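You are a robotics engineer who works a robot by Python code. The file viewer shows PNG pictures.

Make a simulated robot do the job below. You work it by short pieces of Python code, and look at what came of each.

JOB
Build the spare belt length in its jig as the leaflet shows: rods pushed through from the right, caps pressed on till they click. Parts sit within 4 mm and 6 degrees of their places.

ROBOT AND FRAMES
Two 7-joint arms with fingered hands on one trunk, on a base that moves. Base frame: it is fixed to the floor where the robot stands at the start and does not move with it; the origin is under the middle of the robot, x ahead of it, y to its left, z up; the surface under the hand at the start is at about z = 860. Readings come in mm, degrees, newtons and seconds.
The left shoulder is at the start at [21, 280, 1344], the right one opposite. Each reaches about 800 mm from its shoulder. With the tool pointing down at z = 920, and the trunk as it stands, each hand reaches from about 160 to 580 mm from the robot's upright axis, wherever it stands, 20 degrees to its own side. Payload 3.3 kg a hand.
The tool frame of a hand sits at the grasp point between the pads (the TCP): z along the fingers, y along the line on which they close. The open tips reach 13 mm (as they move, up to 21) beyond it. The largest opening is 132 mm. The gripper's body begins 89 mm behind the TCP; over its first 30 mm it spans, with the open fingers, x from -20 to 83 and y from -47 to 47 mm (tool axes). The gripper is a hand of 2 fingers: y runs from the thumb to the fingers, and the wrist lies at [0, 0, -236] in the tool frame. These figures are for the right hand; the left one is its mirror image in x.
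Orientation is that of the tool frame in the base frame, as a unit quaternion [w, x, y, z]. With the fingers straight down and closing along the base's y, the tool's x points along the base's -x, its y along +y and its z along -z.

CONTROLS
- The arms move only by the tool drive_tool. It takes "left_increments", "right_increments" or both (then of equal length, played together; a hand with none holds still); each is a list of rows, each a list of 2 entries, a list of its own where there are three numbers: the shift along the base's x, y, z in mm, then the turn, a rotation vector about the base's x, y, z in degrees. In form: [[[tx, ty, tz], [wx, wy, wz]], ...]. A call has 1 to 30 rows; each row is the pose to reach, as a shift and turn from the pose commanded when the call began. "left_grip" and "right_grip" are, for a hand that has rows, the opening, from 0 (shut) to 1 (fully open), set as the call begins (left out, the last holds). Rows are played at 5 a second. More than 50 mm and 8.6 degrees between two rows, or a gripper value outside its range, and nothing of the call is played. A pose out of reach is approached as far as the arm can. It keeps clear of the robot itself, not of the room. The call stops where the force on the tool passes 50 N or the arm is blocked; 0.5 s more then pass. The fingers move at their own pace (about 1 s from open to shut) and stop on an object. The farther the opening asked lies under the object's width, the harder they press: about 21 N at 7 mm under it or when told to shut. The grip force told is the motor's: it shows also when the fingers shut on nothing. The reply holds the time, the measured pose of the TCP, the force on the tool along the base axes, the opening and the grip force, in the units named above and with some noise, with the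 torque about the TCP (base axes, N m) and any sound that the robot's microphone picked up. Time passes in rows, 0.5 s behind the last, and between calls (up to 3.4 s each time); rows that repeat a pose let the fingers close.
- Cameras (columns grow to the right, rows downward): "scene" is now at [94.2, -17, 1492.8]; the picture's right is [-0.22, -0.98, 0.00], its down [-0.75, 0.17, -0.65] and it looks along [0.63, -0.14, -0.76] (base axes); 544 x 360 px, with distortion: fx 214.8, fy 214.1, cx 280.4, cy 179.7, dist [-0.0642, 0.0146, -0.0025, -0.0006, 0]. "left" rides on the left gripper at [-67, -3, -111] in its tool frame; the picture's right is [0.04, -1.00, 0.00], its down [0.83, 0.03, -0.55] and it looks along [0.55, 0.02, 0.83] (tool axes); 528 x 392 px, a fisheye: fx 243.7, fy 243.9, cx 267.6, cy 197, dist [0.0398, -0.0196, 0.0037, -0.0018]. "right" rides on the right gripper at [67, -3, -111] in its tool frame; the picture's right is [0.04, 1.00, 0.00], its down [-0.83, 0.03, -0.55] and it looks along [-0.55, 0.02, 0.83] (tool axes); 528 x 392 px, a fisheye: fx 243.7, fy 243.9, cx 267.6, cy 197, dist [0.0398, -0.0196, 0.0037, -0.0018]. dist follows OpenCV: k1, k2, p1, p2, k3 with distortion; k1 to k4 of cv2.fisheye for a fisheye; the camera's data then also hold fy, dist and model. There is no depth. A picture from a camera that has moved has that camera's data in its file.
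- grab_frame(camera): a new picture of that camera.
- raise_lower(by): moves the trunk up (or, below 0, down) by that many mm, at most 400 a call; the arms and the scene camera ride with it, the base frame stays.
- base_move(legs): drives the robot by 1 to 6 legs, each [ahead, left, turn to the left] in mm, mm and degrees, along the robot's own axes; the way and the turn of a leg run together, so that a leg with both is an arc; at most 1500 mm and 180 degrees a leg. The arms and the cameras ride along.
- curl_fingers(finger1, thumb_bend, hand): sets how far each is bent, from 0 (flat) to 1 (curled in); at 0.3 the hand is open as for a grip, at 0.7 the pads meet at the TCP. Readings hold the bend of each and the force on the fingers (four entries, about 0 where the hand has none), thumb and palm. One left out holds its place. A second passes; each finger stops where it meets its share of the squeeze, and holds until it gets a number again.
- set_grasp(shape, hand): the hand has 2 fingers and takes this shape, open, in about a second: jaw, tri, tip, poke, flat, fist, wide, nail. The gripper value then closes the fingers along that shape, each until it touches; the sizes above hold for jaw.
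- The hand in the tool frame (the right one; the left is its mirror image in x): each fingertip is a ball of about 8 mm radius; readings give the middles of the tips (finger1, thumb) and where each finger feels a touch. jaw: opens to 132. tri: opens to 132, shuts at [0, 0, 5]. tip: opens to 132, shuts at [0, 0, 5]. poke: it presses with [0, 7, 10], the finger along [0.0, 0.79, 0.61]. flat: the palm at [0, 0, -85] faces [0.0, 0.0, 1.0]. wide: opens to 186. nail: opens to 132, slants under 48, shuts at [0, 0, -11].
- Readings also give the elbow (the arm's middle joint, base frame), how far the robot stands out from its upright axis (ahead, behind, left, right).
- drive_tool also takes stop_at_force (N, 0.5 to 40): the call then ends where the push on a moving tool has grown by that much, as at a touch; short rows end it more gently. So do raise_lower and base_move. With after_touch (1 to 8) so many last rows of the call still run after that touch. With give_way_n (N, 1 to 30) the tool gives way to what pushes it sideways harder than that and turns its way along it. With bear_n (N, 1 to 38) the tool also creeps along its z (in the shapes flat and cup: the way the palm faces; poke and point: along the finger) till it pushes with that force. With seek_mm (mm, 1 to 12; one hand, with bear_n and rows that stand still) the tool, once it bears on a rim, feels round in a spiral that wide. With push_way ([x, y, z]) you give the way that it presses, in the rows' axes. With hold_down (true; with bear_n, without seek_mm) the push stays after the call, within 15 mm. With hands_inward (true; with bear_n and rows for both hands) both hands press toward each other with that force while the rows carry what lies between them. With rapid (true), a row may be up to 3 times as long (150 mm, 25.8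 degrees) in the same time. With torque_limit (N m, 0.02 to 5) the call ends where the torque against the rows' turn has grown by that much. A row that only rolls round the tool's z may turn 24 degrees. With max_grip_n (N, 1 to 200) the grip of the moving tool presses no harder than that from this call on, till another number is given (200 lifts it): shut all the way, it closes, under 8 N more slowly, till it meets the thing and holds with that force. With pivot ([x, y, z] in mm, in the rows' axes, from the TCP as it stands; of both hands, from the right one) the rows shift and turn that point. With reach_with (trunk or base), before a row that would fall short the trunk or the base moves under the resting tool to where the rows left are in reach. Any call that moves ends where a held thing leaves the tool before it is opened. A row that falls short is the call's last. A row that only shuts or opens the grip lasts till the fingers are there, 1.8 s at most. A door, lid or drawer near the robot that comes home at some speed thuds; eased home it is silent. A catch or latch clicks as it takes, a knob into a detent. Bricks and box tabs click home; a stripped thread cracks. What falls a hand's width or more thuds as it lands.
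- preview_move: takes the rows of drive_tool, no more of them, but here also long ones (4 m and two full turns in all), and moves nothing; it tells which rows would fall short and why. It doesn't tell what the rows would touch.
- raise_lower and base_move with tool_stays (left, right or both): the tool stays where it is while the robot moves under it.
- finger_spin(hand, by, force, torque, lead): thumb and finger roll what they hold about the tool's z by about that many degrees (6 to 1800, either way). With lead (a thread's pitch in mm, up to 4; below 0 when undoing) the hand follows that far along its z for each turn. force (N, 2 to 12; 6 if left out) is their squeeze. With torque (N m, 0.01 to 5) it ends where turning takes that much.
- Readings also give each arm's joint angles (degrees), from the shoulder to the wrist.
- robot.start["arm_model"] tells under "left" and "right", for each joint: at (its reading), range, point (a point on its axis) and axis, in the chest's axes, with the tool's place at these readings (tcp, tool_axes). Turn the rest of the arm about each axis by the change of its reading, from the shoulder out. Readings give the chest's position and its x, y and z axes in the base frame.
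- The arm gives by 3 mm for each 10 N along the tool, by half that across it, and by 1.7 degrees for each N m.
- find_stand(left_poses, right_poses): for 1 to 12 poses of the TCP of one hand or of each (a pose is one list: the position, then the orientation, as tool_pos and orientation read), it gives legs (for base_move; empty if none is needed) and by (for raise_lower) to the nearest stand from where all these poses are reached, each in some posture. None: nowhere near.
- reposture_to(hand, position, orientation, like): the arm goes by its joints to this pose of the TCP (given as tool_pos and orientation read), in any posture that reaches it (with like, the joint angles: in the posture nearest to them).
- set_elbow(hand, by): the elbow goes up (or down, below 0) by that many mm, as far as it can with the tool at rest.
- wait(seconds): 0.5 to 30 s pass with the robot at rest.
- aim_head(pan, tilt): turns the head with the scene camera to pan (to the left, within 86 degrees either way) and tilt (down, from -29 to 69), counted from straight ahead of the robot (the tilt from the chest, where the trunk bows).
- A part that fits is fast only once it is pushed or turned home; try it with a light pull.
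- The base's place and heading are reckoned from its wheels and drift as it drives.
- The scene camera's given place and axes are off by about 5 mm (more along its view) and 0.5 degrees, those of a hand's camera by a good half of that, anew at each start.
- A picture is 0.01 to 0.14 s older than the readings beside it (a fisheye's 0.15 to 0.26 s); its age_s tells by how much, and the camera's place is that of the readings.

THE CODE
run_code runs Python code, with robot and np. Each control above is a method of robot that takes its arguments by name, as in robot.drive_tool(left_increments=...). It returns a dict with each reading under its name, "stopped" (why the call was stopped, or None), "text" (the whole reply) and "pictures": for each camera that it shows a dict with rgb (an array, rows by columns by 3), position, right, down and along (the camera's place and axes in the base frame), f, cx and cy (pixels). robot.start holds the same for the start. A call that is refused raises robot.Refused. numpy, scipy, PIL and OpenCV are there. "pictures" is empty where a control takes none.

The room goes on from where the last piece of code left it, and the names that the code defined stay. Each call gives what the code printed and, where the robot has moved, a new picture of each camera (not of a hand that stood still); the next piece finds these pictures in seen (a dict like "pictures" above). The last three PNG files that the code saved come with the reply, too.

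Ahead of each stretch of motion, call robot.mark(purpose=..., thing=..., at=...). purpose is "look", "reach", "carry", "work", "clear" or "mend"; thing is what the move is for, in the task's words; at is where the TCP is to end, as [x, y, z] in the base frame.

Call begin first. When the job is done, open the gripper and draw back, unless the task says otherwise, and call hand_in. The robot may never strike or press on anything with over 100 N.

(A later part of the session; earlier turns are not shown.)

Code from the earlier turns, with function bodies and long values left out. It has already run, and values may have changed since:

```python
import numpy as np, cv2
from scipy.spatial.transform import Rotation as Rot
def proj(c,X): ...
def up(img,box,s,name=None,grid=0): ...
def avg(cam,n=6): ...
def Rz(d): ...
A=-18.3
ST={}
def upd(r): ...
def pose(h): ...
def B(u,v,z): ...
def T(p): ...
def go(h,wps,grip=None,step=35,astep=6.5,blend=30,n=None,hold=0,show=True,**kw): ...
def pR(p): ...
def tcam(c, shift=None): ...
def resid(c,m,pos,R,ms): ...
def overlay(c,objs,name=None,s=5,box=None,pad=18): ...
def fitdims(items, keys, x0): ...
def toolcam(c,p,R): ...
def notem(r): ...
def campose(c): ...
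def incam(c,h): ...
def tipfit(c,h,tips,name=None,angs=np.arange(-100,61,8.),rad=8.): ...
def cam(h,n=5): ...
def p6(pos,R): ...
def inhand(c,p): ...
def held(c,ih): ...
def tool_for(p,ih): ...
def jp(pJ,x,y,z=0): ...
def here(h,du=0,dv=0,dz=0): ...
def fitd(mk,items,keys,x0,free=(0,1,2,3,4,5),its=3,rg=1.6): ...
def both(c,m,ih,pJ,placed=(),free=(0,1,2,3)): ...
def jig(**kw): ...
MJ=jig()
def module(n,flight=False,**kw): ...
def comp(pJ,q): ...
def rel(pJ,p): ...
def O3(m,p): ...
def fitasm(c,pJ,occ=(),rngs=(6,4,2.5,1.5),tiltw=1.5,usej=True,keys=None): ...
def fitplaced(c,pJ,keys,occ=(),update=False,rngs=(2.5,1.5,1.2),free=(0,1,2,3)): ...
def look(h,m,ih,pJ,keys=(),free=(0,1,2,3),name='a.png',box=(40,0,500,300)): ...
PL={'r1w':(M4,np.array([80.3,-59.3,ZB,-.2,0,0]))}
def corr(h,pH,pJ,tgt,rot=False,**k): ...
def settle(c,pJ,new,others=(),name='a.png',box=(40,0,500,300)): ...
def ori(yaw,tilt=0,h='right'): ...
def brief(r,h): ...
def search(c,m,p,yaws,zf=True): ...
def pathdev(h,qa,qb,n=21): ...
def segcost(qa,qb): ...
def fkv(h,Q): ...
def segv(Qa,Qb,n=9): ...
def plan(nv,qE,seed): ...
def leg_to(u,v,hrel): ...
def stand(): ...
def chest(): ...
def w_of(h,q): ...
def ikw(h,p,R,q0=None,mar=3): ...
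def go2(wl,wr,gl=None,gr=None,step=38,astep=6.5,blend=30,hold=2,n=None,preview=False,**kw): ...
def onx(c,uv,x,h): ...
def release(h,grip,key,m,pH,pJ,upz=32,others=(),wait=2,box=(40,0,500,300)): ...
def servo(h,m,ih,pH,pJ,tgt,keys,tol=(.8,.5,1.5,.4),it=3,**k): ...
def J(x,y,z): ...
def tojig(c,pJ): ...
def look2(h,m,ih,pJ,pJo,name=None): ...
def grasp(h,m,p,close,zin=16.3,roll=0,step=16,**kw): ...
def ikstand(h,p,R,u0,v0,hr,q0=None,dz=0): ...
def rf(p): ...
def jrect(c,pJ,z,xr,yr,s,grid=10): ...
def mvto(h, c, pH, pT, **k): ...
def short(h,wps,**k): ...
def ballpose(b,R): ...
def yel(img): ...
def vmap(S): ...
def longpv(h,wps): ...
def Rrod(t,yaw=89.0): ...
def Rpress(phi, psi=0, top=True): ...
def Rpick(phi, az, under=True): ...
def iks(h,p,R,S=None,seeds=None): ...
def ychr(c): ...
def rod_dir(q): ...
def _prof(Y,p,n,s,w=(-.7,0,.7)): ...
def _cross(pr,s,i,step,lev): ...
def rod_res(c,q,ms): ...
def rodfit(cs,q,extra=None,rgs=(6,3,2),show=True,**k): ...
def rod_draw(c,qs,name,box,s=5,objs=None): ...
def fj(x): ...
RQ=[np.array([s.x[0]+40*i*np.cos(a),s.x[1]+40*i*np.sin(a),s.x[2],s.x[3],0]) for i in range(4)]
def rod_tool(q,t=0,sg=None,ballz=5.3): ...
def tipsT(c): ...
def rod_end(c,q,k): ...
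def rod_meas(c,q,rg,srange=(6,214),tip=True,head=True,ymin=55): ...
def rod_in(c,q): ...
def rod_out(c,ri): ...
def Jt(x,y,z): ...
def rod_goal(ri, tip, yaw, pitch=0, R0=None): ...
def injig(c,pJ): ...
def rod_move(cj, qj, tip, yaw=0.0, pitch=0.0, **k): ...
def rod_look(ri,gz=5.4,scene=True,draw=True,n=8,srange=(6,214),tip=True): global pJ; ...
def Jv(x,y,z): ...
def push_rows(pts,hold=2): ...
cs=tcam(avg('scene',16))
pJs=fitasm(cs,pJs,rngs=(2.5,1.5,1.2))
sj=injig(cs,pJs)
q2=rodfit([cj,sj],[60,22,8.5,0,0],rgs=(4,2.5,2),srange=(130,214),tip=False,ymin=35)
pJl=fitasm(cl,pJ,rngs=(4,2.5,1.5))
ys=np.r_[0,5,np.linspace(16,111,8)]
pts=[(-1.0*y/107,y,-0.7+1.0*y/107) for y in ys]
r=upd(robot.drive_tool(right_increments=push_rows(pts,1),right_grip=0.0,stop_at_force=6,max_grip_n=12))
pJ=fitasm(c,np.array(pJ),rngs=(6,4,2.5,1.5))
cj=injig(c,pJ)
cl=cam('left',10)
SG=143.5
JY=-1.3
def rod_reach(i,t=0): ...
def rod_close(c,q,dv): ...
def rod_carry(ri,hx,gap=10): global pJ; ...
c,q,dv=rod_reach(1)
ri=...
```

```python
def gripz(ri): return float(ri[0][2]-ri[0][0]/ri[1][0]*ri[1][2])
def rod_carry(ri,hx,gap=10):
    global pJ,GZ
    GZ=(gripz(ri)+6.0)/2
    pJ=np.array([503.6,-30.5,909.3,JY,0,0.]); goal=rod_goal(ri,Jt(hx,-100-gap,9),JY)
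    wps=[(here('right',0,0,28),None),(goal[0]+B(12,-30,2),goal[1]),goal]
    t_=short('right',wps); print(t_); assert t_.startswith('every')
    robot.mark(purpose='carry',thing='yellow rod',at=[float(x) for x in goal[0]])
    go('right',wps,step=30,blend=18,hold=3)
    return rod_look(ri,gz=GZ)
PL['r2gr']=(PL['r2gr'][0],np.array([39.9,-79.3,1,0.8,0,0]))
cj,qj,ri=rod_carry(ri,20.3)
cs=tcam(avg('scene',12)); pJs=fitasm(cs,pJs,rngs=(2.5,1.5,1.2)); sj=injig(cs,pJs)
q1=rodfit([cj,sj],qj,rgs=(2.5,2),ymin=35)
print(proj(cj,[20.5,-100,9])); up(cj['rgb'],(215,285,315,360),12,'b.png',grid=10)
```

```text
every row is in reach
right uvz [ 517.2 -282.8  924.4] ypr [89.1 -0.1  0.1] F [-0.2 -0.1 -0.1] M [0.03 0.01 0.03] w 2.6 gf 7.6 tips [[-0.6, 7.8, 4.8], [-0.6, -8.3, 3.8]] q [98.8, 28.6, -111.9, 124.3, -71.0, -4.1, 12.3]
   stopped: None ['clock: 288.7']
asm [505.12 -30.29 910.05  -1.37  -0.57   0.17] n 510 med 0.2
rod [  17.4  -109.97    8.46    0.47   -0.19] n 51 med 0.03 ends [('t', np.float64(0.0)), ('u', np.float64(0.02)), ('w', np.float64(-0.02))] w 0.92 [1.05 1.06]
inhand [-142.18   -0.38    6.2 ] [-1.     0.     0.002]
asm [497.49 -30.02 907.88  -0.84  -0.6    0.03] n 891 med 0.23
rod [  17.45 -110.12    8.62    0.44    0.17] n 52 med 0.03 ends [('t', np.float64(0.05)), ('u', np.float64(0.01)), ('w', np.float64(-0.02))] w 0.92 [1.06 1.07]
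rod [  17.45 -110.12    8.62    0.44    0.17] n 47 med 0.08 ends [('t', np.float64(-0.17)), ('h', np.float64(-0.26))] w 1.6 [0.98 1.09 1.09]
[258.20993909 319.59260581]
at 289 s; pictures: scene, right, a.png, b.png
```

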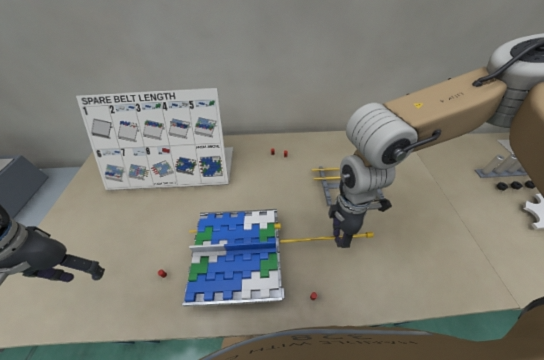

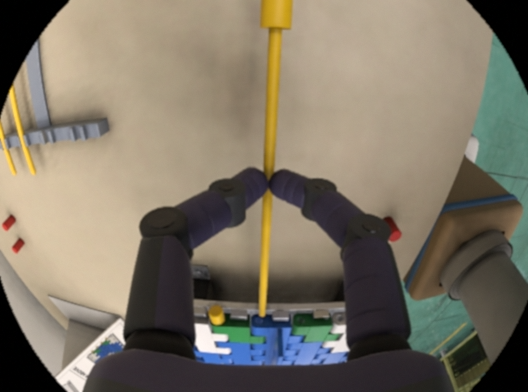

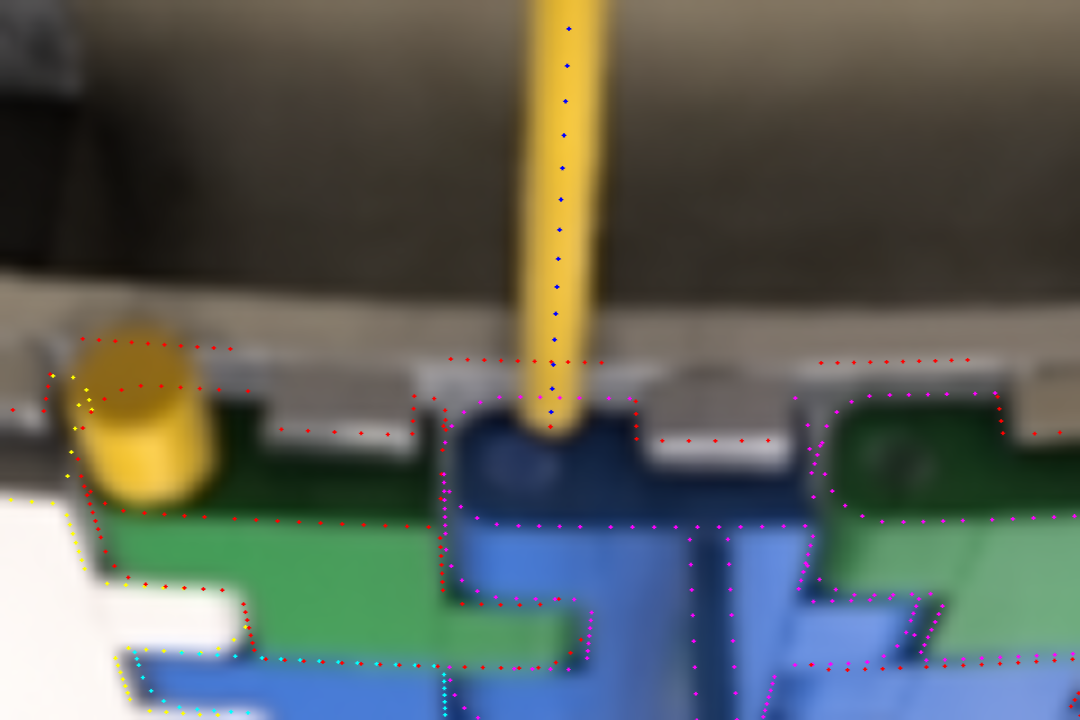

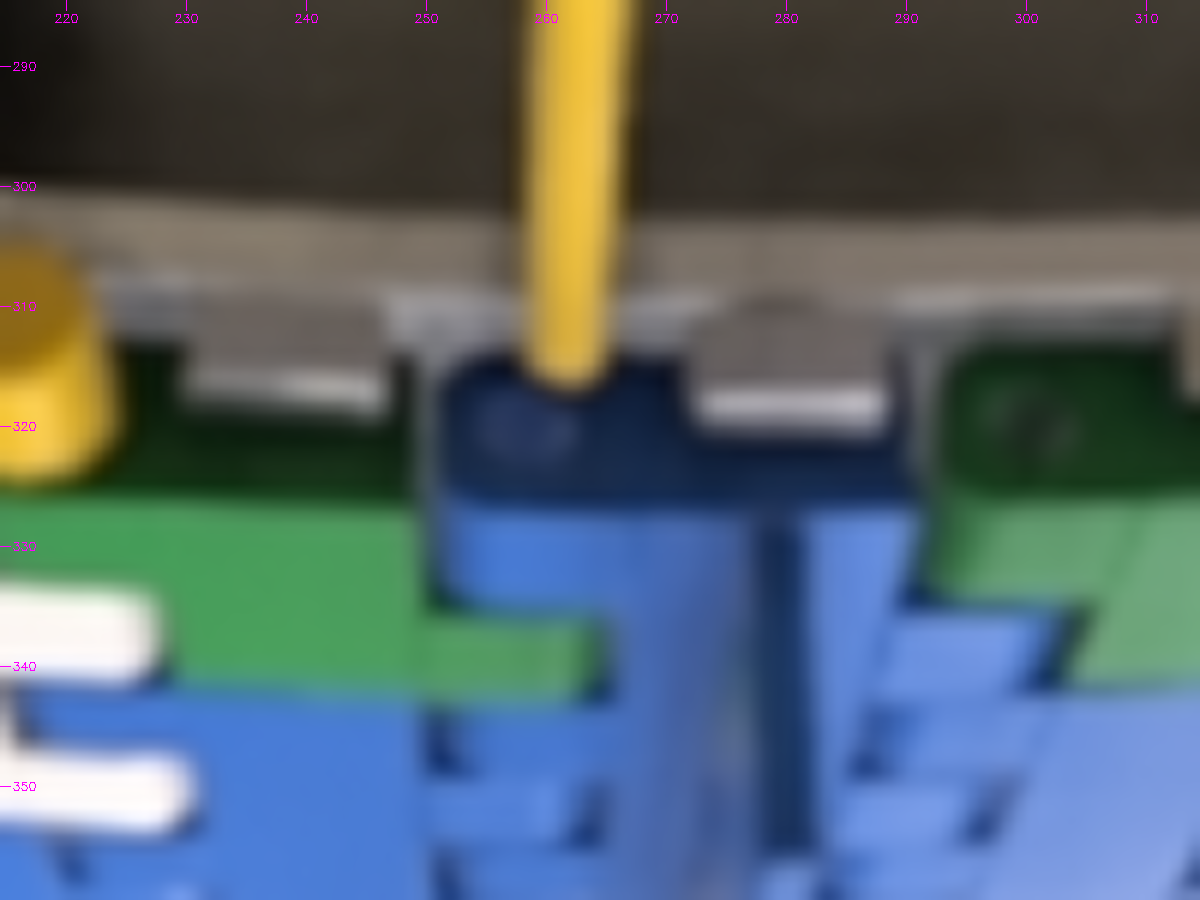

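```python
def rod_insert(cj,qj,hx,stop=5):
    p0,R0=pose('right'); W=pR(pJ)
    p1,R1=rod_move(cj,qj,[hx,-105,8.9],yaw=0.,pitch=0.)
    rv=[float(a) for a in np.degrees(Rot.from_matrix(R1@R0.T).as_rotvec())]
    ty=(cj['tp']+(p1-p0)@(Rz(A)@W))[1]; dy=-118.5-ty
    d=Rz(A+JY)@np.array([0,1.,0])
    rows=[[[float(a) for a in (p1-p0)*.7],[a*.7 for a in rv]],[[float(a) for a in p1-p0],rv]]
    for y in np.r_[1.5,6,np.linspace(16,dy,9)]:
        rows.append([[float(a) for a in p1-p0+d*y+np.array([0,0,1.2*y/dy])],rv])
    rows+=[rows[-1]]
    robot.mark(purpose='work',thing='yellow rod',at=[float(x) for x in p0+np.array(rows[-1][0])])
    r=upd(robot.drive_tool(right_increments=rows,stop_at_force=stop)); brief(r,'right')
    return r
def jiglook(h='right',n=8,rngs=(6,4,2.5,1.5)):
    global pJ
    c=cam(h,n); p=np.array(pJ); p[4:]=0; pJ=fitasm(c,p,rngs=rngs); cj=injig(c,pJ); print('tcp in jig',cj['tp'].round(2)); return cj
r=rod_insert(cj,q1,20.4)
cj=jiglook(); up(cj['rgb'],(100,0,440,360),2.8,'a.png')
```

```text
cmd [1.87 5.14 0.71] rot [-0.17  0.   -0.44]
right uvz [ 520.5 -230.5  924.1] ypr [88.6 -0.1  0.1] F [ 0.1 -0.4  0. ] M [ 0.   -0.01 -0.02] w 1.3 gf 7.9 tips [[0.1, 5.6, 4.1], [0.4, -5.8, 3.5]] q [98.5, 17.7, -110.3, 116.9, -70.6, -1.3, 16.9]
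   stopped: stopped in row 8 (right hand): the held thing left the tool; the commanded pose is now the measured one ['clock: 292.0', 'stopped in row 8 (right hand): the held thing left the tool; the commanded pose is now the measured one']
asm [504.   -36.52 910.18  -1.23  -0.51  -0.07] n 644 med 0.23
tcp in jig [  20.77 -193.62   13.51]
at 292 s; pictures: scene, right, a.png
```

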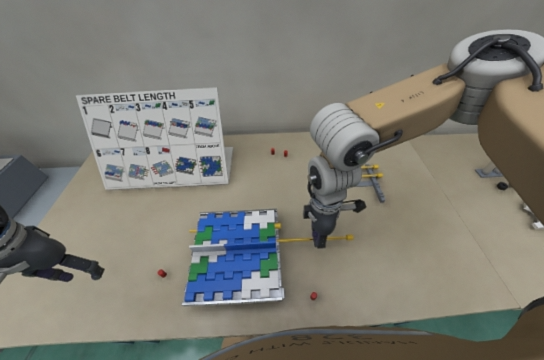

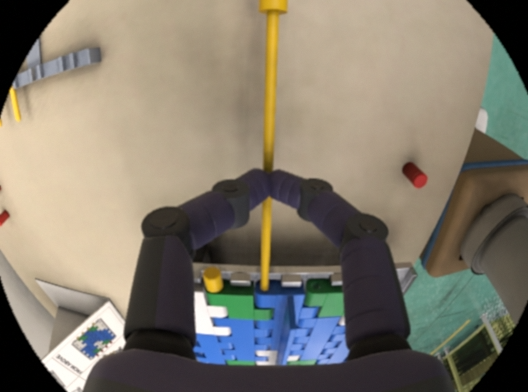

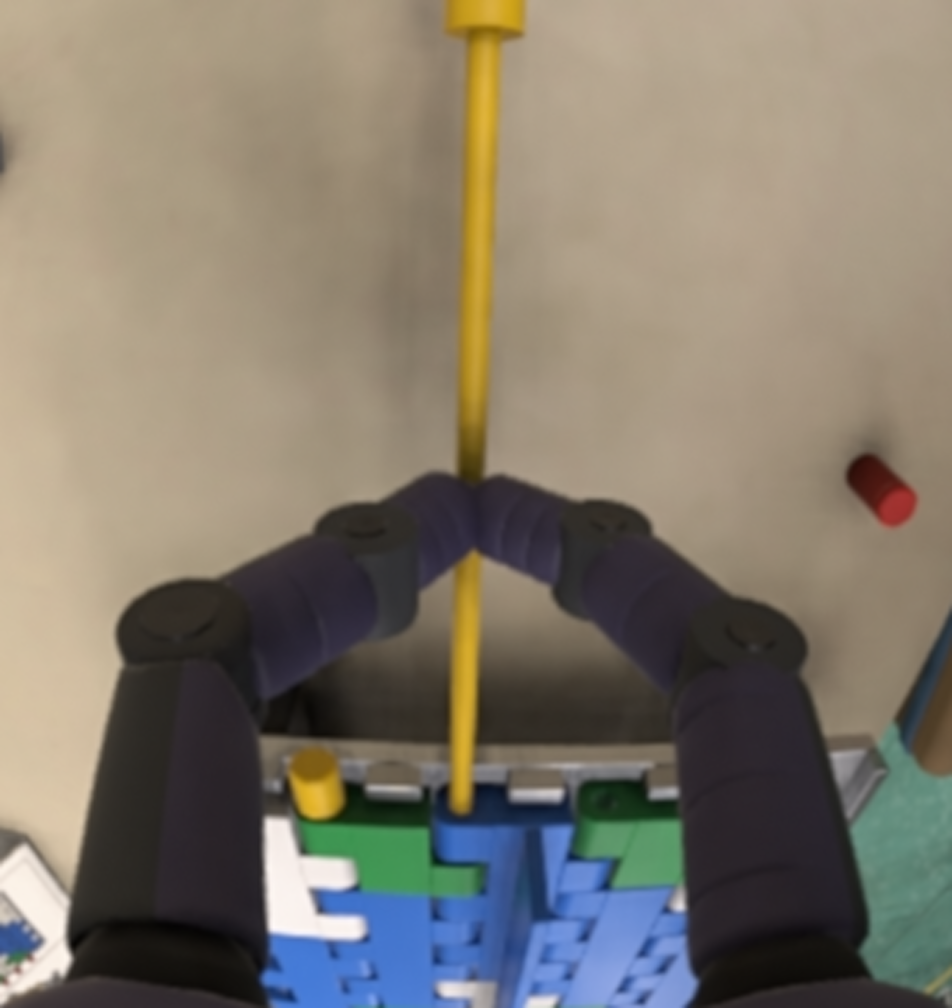

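```python
g_=robot.grab_frame(camera='right'); print([k for k in g_ if k!='pictures'])
if 'right_tool_pos' in g_: upd(g_); brief(g_,'right')
cj=jiglook()
cs=tcam(avg('scene',16)); pJs=fitasm(cs,pJs,rngs=(2.5,1.5,1.2)); sj=injig(cs,pJs)
best=None
for y0 in (-70,-60,-50):
    q=rodfit([cj,sj],[20.4,y0,9.5,0,2],rgs=(8,4,2.5,2),srange=(60,214),tip=False,ymin=35)
print('head end',(q[:3]-236*rod_dir(q)).round(2),'at belt side',(q[:3]-(q[1]+100)*rod_dir(q)).round(2),'at tcp',(q[:3]-(q[1]-cj['tp'][1])*rod_dir(q)).round(2))
rod_draw(sj,[q],'a.png',(235,205,375,275),s=9,objs=[(MJ,np.zeros(6))]+[PL[k] for k in PL])
rod_draw(cj,[q],'b.png',(190,240,350,360),s=8,objs=[(MJ,np.zeros(6))]+[PL[k] for k in PL])
up(cj['rgb'],(190,240,350,360),8,'c.png')
```

```text
['stopped', 'text', 'taken']
asm [504.   -36.49 910.16  -1.22  -0.51  -0.07] n 646 med 0.24
tcp in jig [  20.77 -193.65   13.53]
asm [497.69 -29.92 906.67  -0.86  -0.41   0.15] n 896 med 0.22
rod [ 20.13 -62.19  12.23   0.52   4.63] n 34 med 0.04 ends [('u', np.float64(-0.3)), ('w', np.float64(0.18))] w 0.94 []
rod [ 20.13 -62.19  12.23   0.52   4.63] n 34 med 0.03 ends [('h', np.float64(-0.57))] w 1.55 [0.94 1.05 1.06]
rod [ 20.13 -62.19  12.23   0.52   4.63] n 34 med 0.04 ends [('u', np.float64(-0.3)), ('w', np.float64(0.18))] w 0.94 []
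rod [ 20.13 -62.19  12.23   0.52   4.63] n 34 med 0.03 ends [('h', np.float64(-0.57))] w 1.55 [0.94 1.05 1.06]
rod [ 20.13 -62.19  12.23   0.52   4.63] n 34 med 0.04 ends [('u', np.float64(-0.3)), ('w', np.float64(0.18))] w 0.94 []
rod [ 20.13 -62.19  12.23   0.52   4.63] n 34 med 0.03 ends [('h', np.float64(-0.57))] w 1.55 [0.94 1.05 1.06]
head end [  22.27 -297.41   -6.81] at belt side [ 20.48 -99.88   9.18] at tcp [  21.32 -193.22    1.63]
at 292 s; pictures: a.png, b.png, c.png
```

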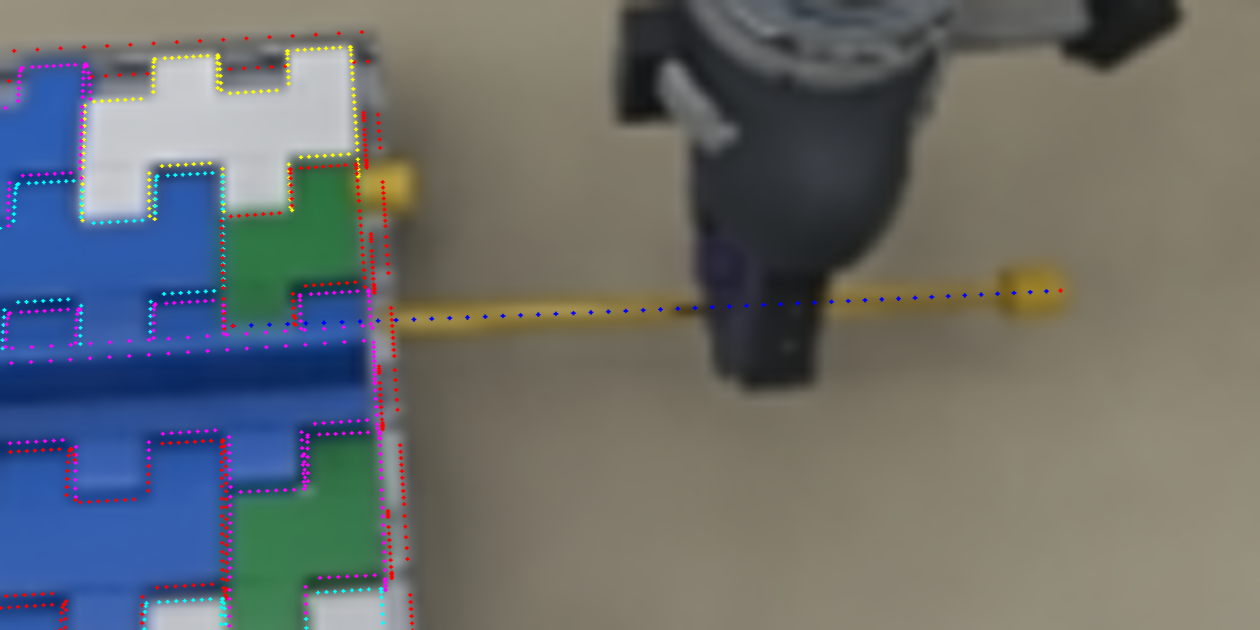

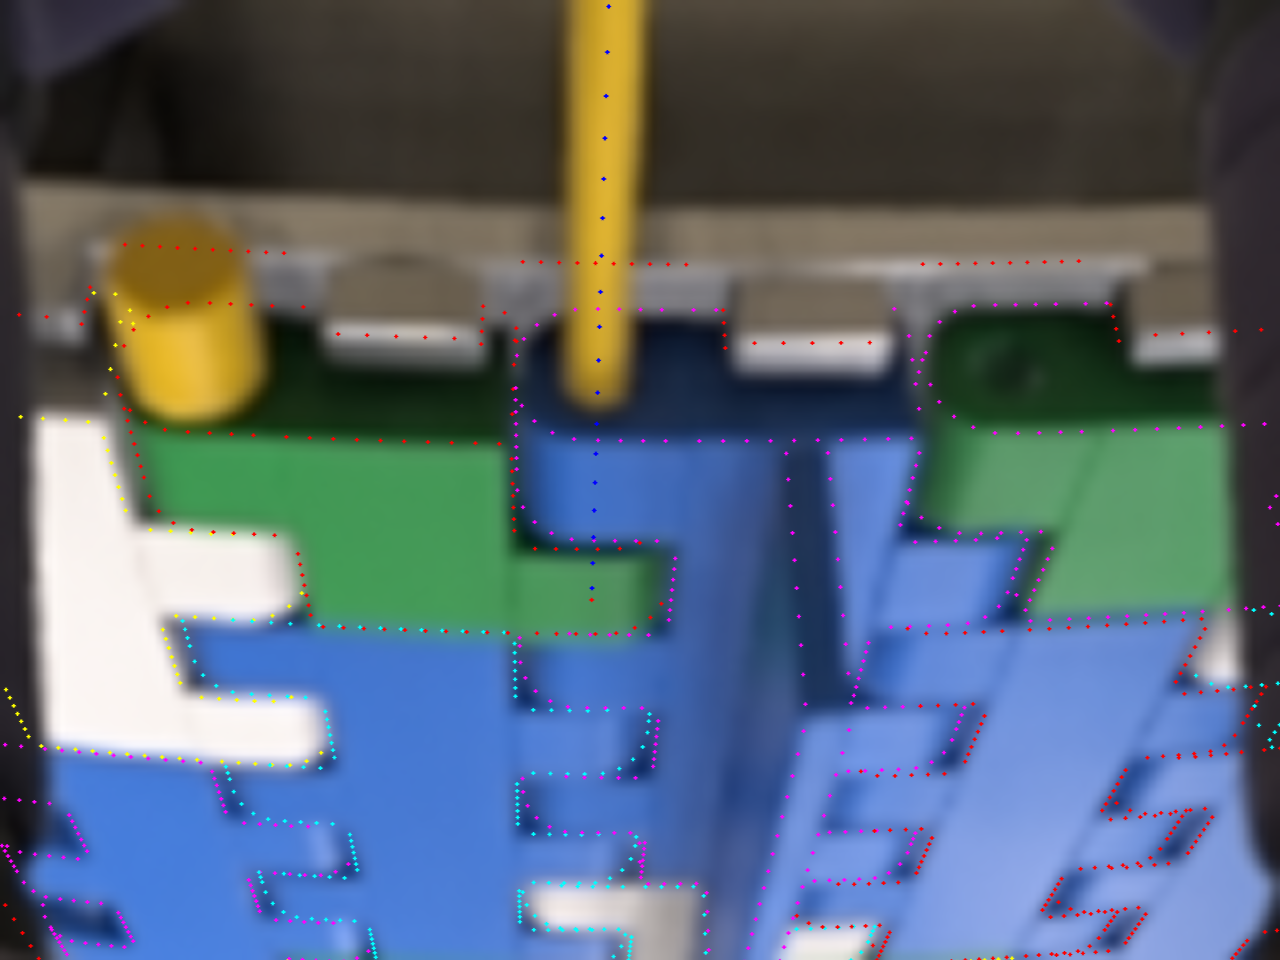

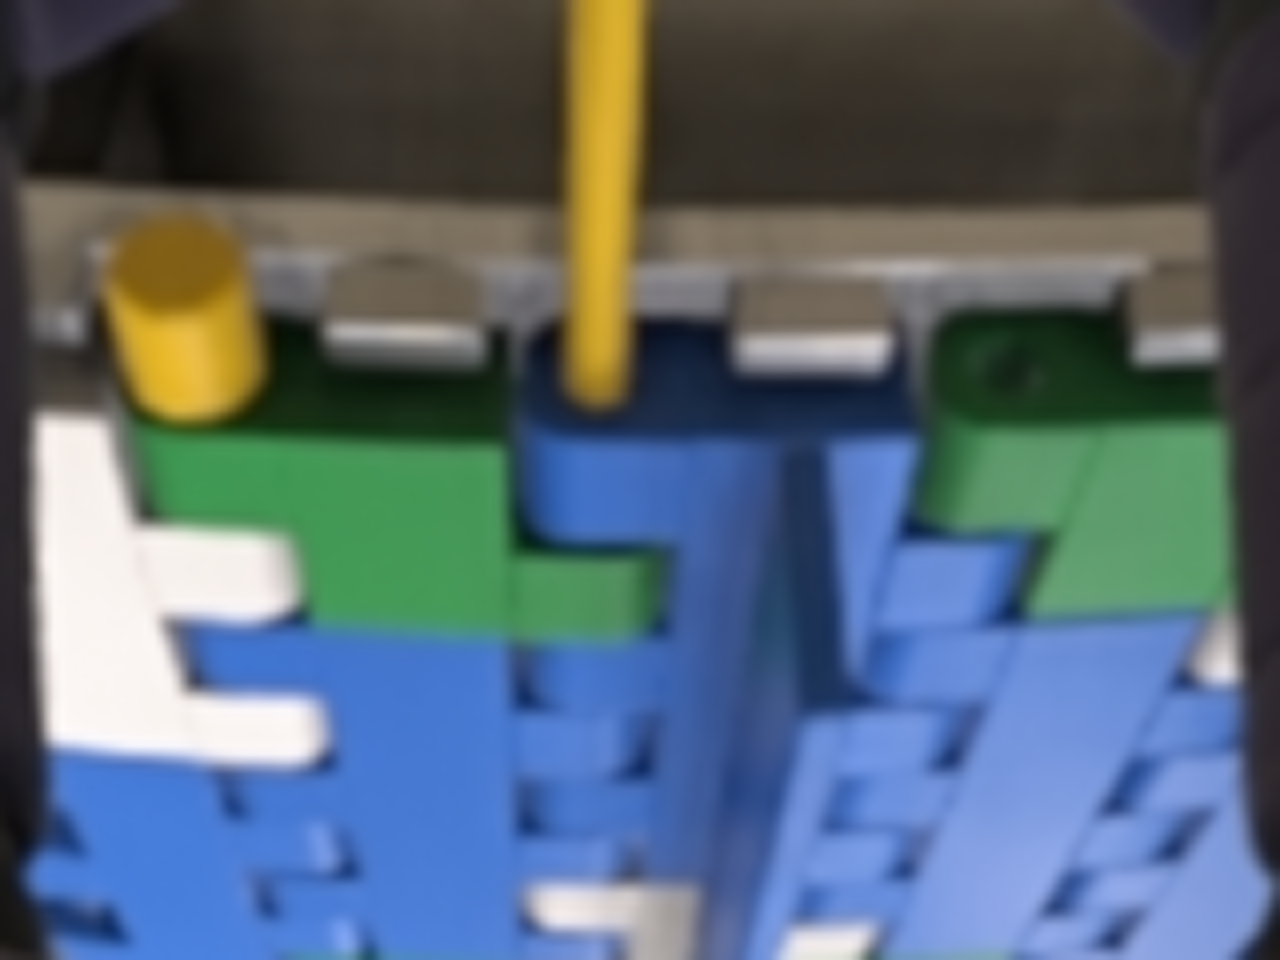

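```python
robot.mark(purpose='mend',thing='yellow rod',at=[float(x) for x in pose('right')[0]+Jv(0,-6,-6)])
r=upd(robot.drive_tool(right_increments=push_rows([(0,0,0),(0.3,-5,-4),(0.3,-8,-6)],3),right_grip=0.17)); brief(r,'right')
pJ=np.array([504.5,-30.5,910,JY,0,0.]); cj=jiglook(rngs=(8,6,4,2.5,1.5))
cs=tcam(avg('scene',16)); pJs=fitasm(cs,pJs,rngs=(2.5,1.5,1.2)); sj=injig(cs,pJs)
q=rodfit([cj,sj],q,rgs=(8,4,2.5,2),srange=(50,214),tip=False,ymin=35)
def rod_at(q,y): return q[:3]-(q[1]-y)/rod_dir(q)[1]*rod_dir(q)
print('head end',(q[:3]-236*rod_dir(q)).round(2),'at belt side',rod_at(q,-100).round(2),'at tcp',rod_at(q,cj['tp'][1]).round(2),'balls',tipsT(cj).round(2))
rod_draw(cj,[q],'b.png',(130,0,400,360),s=3,objs=[(MJ,np.zeros(6))]+[PL[k] for k in PL])
```

```text
right uvz [ 520.5 -239.2  920.3] ypr [88.6  0.   0.2] F [-0.3 -0.1  0.2] M [-0.04  0.02  0.  ] w 21.3 gf 0.1 tips [[-0.3, 19.5, 5.2], [0.3, -19.5, 5.0]] q [97.8, 19.2, -111.1, 117.5, -70.3, -2.5, 15.8]
   stopped: None ['clock: 294.0']
asm [503.91 -31.31 911.27  -1.26  -0.42  -0.05] n 535 med 0.24
tcp in jig [  21.26 -207.44    8.69]
asm [497.64 -29.84 906.72  -0.8   -0.38   0.19] n 890 med 0.23
rod [ 20.23 -63.04  11.48   0.54   4.54] n 46 med 0.03 ends [('u', np.float64(-0.02)), ('w', np.float64(-0.02))] w 0.94 [1.06 1.07 1.07]
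rod [ 20.23 -63.04  11.48   0.54   4.54] n 38 med 0.03 ends [('h', np.float64(-0.3))] w 1.57 [0.97 1.06 1.07]
head end [  22.46 -298.29   -7.2 ] at belt side [  20.58 -100.      8.55] at tcp [  21.6  -207.44    0.02] balls [[   1.71 -207.09    3.69]
 [  40.71 -207.78    3.49]]
at 294 s; pictures: scene, right, b.png
```

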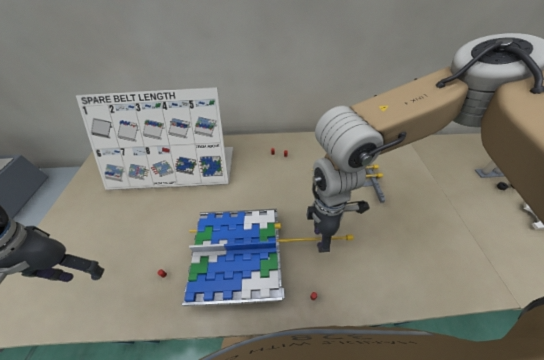

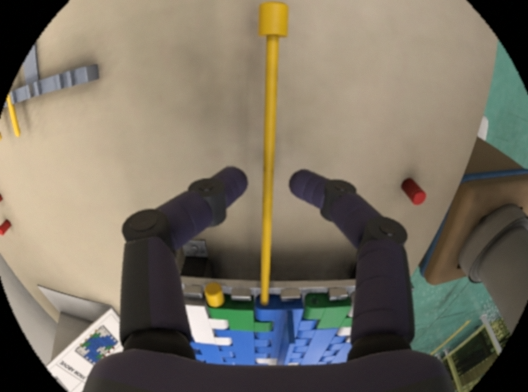

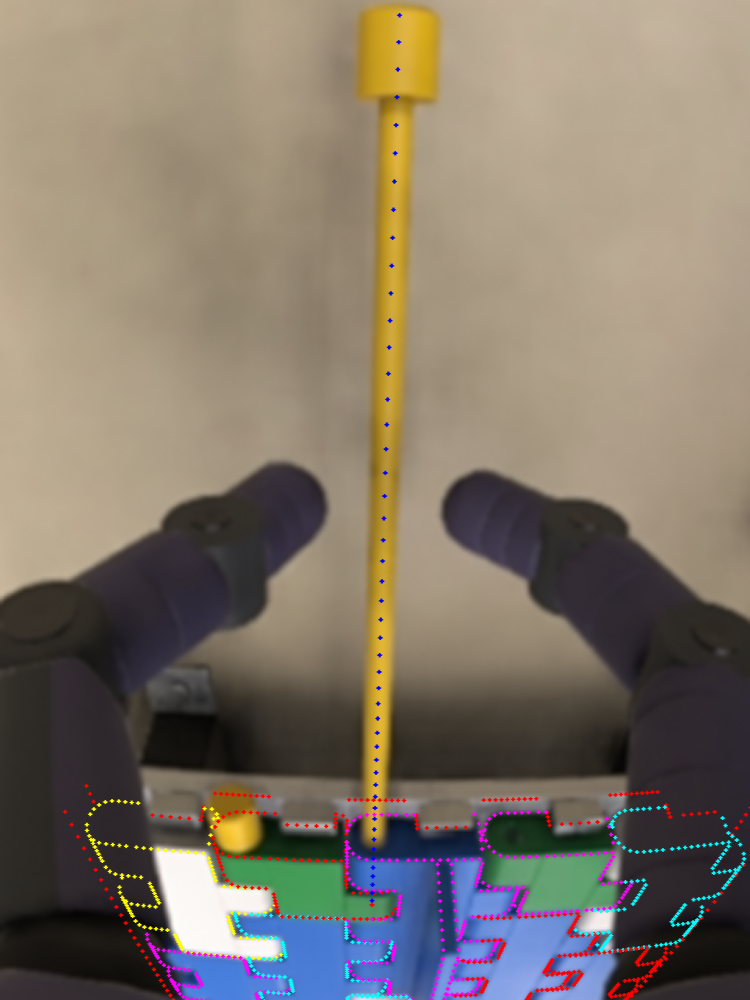

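```python
r=upd(robot.drive_tool(right_increments=push_rows([(0.4,0,-4.4)],2))); brief(r,'right')
cj=jiglook(); print(tipsT(cj).round(2))
r=upd(robot.drive_tool(right_increments=push_rows([(0,0,float(np.clip(-0.7-(cj['tp'][2]-5.1),-1.5,1.5)))],4),right_grip=0.0,max_grip_n=10)); brief(r,'right'); print(r.get('right_touch'))
cj=jiglook()
cs=tcam(avg('scene',16)); pJs=fitasm(cs,pJs,rngs=(2.5,1.5,1.2)); sj=injig(cs,pJs)
q=rodfit([cj,sj],q,rgs=(4,2.5,2),srange=(50,214),tip=False,ymin=35)
print('at belt side',rod_at(q,-100).round(2),'at tcp',rod_at(q,cj['tp'][1]).round(2),'balls',tipsT(cj).round(2))
up(cj['rgb'],(210,140,330,230),8,'a.png')
```

```text
right uvz [ 521.  -236.1  914.2] ypr [88.6 -0.1  0.1] F [ 0.3 -0.1 -0. ] M [-0.04 -0.   -0.01] w 21.3 gf 0.1 tips [[-0.3, 19.5, 5.2], [0.3, -19.5, 5.0]] q [97.2, 19.1, -111.4, 116.9, -70.0, -3.0, 15.4]
   stopped: None ['clock: 294.9']
asm [503.47 -28.92 909.94  -1.18  -0.59   0.11] n 500 med 0.23
tcp in jig [  21.8  -206.73    4.42]
[[   2.24 -206.36   -0.55]
 [  41.24 -207.11   -0.81]]
right uvz [ 521.  -236.1  914.2] ypr [88.6 -0.1  0.1] F [ 0.1 -0.1  0. ] M [0.01 0.   0.01] w 2.3 gf 10.3 tips [[0.0, 8.8, 5.2], [-0.7, -8.5, 4.7]] q [97.2, 19.1, -111.4, 116.9, -70.0, -3.0, 15.4]
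   stopped: None ['clock: 296.7']
[[-0.3, 2.4, 4.3], [0.9, -3.1, 3.3]]
asm [503.79 -28.89 910.04  -1.21  -0.47   0.1 ] n 466 med 0.23
tcp in jig [  21.57 -206.75    4.35]
asm [497.61 -29.84 906.78  -0.8   -0.38   0.22] n 887 med 0.23
rod [ 20.26 -62.87  11.11   0.46   3.97] n 41 med 0.03 ends [('u', np.float64(0.07)), ('w', np.float64(-0.11))] w 0.96 [1.06 1.07 1.08]
rod [ 20.26 -62.87  11.11   0.46   3.97] n 36 med 0.04 ends [('h', np.float64(-0.29))] w 1.54 [0.97 1.08 1.1 ]
at belt side [  20.56 -100.      8.53] at tcp [  21.42 -206.75    1.12] balls [[  12.72 -206.73   -0.76]
 [  30.03 -206.09   -0.43]]
at 297 s; pictures: scene, right, a.png
```

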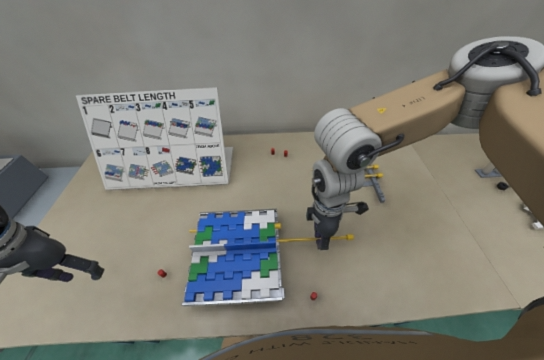

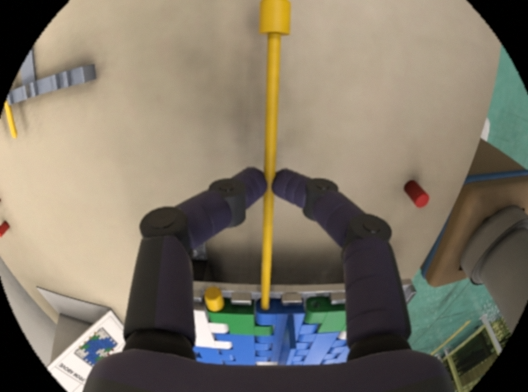

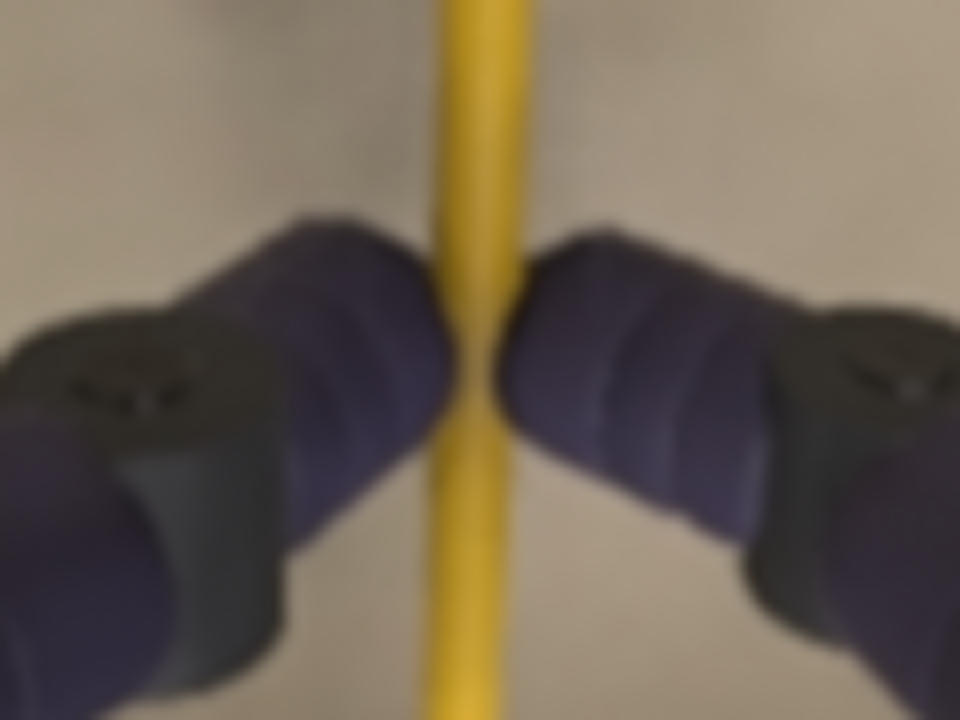

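```python
pJ[3]=JY; pJ[4:]=0
pts=[(-0.4,-0.5,3.5),(-0.9,-1,7.8),(-0.9,-1,7.9),(-0.9,2,7.9),(-0.9,6,7.9),(-0.9,16,8.0),(-0.9,26,8.1)]
robot.mark(purpose='work',thing='yellow rod',at=[float(x) for x in pose('right')[0]+Jv(-0.9,88,8.3)])
r=upd(robot.drive_tool(right_increments=push_rows(pts,3),stop_at_force=3)); brief(r,'right'); print(r.get('right_touch'), T(r['right_mean force']) if 'right_mean force' in r else None)
cj=jiglook()
cs=tcam(avg('scene',16)); pJs=fitasm(cs,pJs,rngs=(2.5,1.5,1.2)); sj=injig(cs,pJs)
q=rodfit([cj,sj],[20.4,cj['tp'][1]+143,9,0,0],rgs=(8,4,2.5,2),srange=(80,214),tip=False,ymin=35)
print('tip y',q[1].round(1),'at belt side',rod_at(q,-100).round(2),'at tcp',rod_at(q,cj['tp'][1]).round(2),'balls',tipsT(cj).round(2))
rod_draw(cj,[q],'b.png',(130,0,400,360),s=3,objs=[(MJ,np.zeros(6))]+[PL[k] for k in PL])
```

```text
right uvz [ 520.6 -212.6  923. ] ypr [88.6  0.   0.2] F [ 0.  -0.1 -0.4] M [0.01 0.01 0.03] w 2.3 gf 10.4 tips [[0.0, 8.8, 5.2], [-0.7, -8.5, 4.7]] q [97.7, 14.4, -109.4, 113.8, -71.1, -0.8, 17.4]
   stopped: None ['clock: 299.3']
[[-0.2, 3.7, 5.4], [0.9, -2.0, 3.9]] [ 0.02504492 -0.10757673 -0.39      ]
asm [503.62 -31.62 910.32  -1.2   -0.39  -0.08] n 651 med 0.24
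tcp in jig [  20.83 -180.6    12.29]
asm [497.62 -29.8  906.9   -0.76  -0.37   0.22] n 891 med 0.22
rod [ 20.19 -36.05  10.72   0.2    0.21] n 33 med 0.03 ends [('u', np.float64(-0.14)), ('w', np.float64(0.1))] w 0.96 [1.04 1.05]
rod [ 20.19 -36.05  10.72   0.2    0.21] n 31 med 0.03 ends [('h', np.float64(-0.32))] w 1.61 [0.98 1.08 1.09]
tip y -36.1 at belt side [  20.42 -100.     10.49] at tcp [  20.71 -180.6    10.19] balls [[  11.98 -180.56    7.17]
 [  29.29 -179.92    7.51]]
at 299 s; pictures: scene, right, b.png
```

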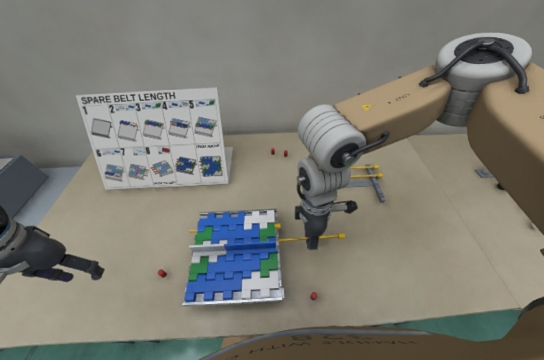

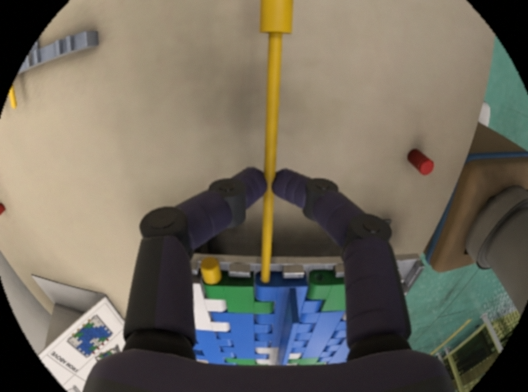

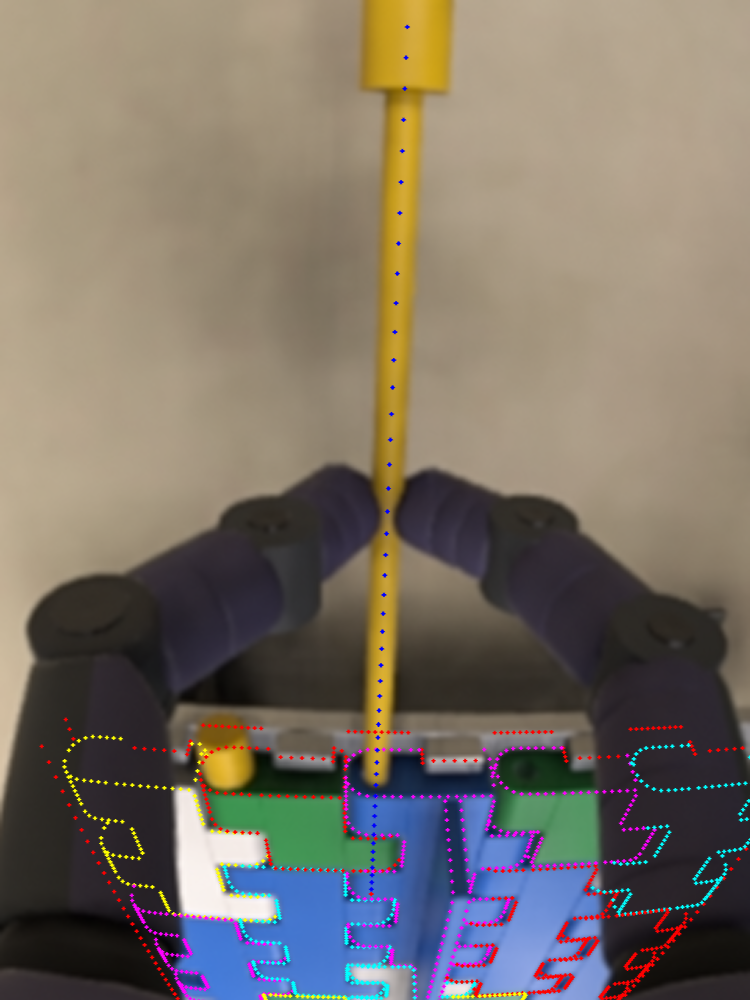

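```python
pJ[3]=JY; pJ[4:]=0
dy=-118.5-cj['tp'][1]
pts=[(-0.2*y/dy,y,-0.5*min(1,y/15)) for y in np.linspace(6,dy,6)]
r=upd(robot.drive_tool(right_increments=push_rows(pts,2),stop_at_force=3.5)); brief(r,'right'); print(r.get('right_touch'), T(r['right_mean force']) if 'right_mean force' in r else None)
cj=jiglook()
q=rodfit(cj,[20.4,cj['tp'][1]+144,9,0,0],extra=lambda x:[(rod_at(x,-100)[2]-9)*2,x[4]*2],rgs=(8,4,2.5,2),srange=(130,214),tip=False)
print('tip y',q[1].round(1),'head end',(q[:3]-236*rod_dir(q)).round(2))
up(cj['rgb'],(100,0,440,360),2.8,'a.png')
```

```text
right uvz [ 521.8 -150.   922.9] ypr [88.6  0.   0.2] F [ 0.   0.4 -0.2] M [-0.   -0.03  0.01] w 2.3 gf 10.1 tips [[0.0, 8.8, 5.2], [-0.7, -8.5, 4.7]] q [97.5, 2.3, -109.9, 102.0, -69.4, 2.8, 18.1]
   stopped: None ['clock: 302.4']
[[0.3, 3.2, 4.7], [0.1, -2.8, 4.2]] [ 0.04843953  0.42679458 -0.15      ]
asm [504.14 -30.36 911.02  -1.23  -0.39  -0.22] n 664 med 0.23
tcp in jig [  20.3  -119.33   11.27]
rod [19.47 25.45  9.    0.28  0.  ] n 18 med 0.02 ends [('u', np.float64(-0.03)), ('w', np.float64(0.03))] w 0.95 [1.04 1.05]
tip y 25.4 head end [  20.64 -210.55    9.  ]
at 302 s; pictures: scene, right, a.png
```

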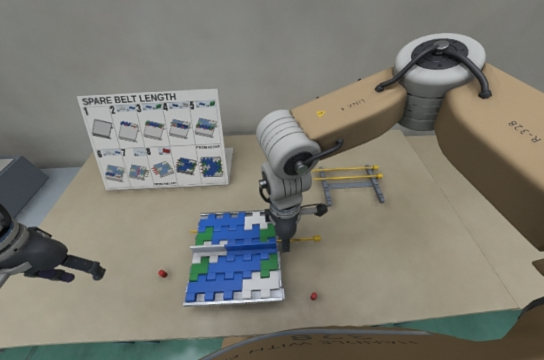

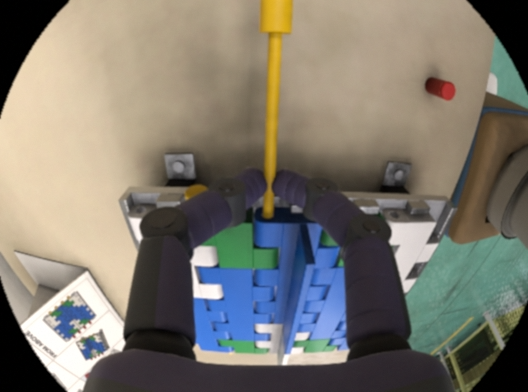

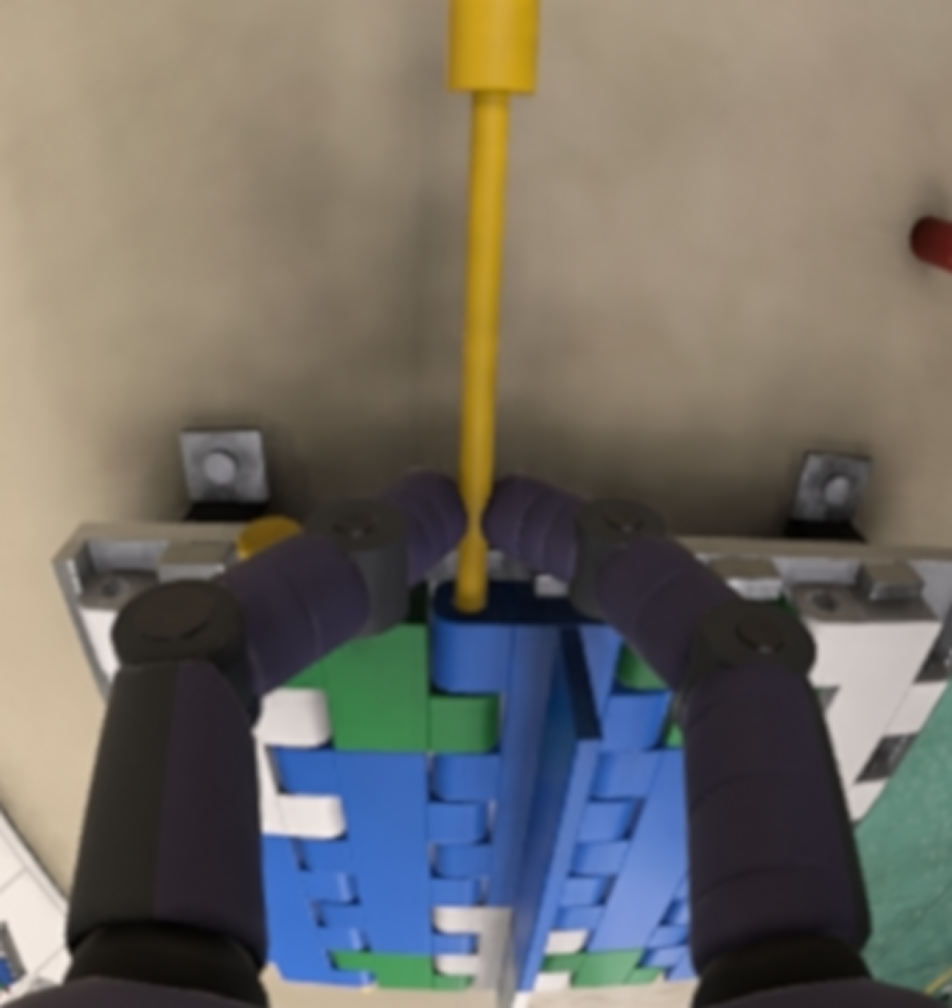

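```python
def rod_home(cj,hx,yh):
    global pJ
    pJ[3]=JY; pJ[4:]=0; tp=cj['tp']; yb=yh-15
    dx,dy,dz=hx-tp[0],yb-tp[1],12.6-tp[2]
    robot.mark(purpose='reach',thing='yellow rod',at=[float(x) for x in pose('right')[0]+Jv(dx,dy,dz)])
    pts=[(0,0,0),(dx,-12,dz),(dx,-42,dz),(dx,-74,dz),(dx,dy+8,dz),(dx,dy,dz)]
    r=upd(robot.drive_tool(right_increments=push_rows(pts,1),right_grip=0.2)); brief(r,'right')
    cj=jiglook(); tp=cj['tp']
    q=rodfit(cj,[hx,yh+236,9,0,0.5],extra=lambda x:[(rod_at(x,-100)[2]-9)*3,(x[4]-1)*4],rgs=(6,3,2),srange=(130,214),tip=False)
    he=q[:3]-236*rod_dir(q); print('head end',he.round(2)); rod_draw(cj,[q],'b.png',(150,130,390,370),s=3)
    assert he[1]-tp[1]>9 and abs(he[0]-tp[0])<4
    pJ[3]=JY; pJ[4:]=0; L=-120-tp[1]; dz=12.8-tp[2]
    ys=np.r_[0,5,np.linspace(16,L,8)]; pts=[((he[0]-tp[0])*(1-y/L)+(hx-tp[0])*y/L*.7,y,dz+0.8*y/L) for y in ys]
    robot.mark(purpose='work',thing='yellow rod',at=[float(x) for x in pose('right')[0]+Jv(*pts[-1])])
    r=upd(robot.drive_tool(right_increments=push_rows(pts,1),right_grip=0.0,stop_at_force=6,max_grip_n=12)); brief(r,'right')
    cj=jiglook(); up(cj['rgb'],(170,130,400,370),4,'a.png'); return cj
cj=rod_home(cj,20.3,-210.5)
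```

```text
right uvz [ 520.8 -257.4  923.7] ypr [88.6 -0.1  0.1] F [-0.5  0.7 -0.3] M [-0.01  0.06 -0.02] w 26.5 gf 0.0 tips [[0.0, 21.0, 5.4], [0.1, -21.9, 4.5]] q [100.2, 22.5, -113.7, 120.6, -68.2, -2.4, 15.0]
   stopped: None ['clock: 304.9']
asm [504.29 -32.01 910.68  -1.32  -0.45  -0.06] n 552 med 0.22
tcp in jig [  21.76 -224.96   12.62]
rod [19.5  25.81 11.22  0.4   1.02] n 27 med 0.05 ends [('h', np.float64(2.72)), ('u', np.float64(0.11)), ('w', np.float64(0.27))] w 1.09 [0.93 0.93 0.91]
head end [  21.14 -210.14    7.02]
right uvz [ 521.  -151.1  925.4] ypr [88.6  0.2  0.3] F [ 0.5 -4.6 -0.4] M [-0.02  0.02  0.01] w 0.0 gf 12.2 tips [[-0.3, 6.4, 4.7], [0.1, -4.7, 3.7]] q [99.0, 2.3, -110.2, 102.9, -69.0, 3.9, 19.1]
   stopped: None ['clock: 310.8']
asm [503.97 -30.06 910.75  -1.    -0.3   -0.18] n 646 med 0.27
tcp in jig [  19.2  -120.73   14.16]
at 311 s; pictures: scene, b.png, a.png
```

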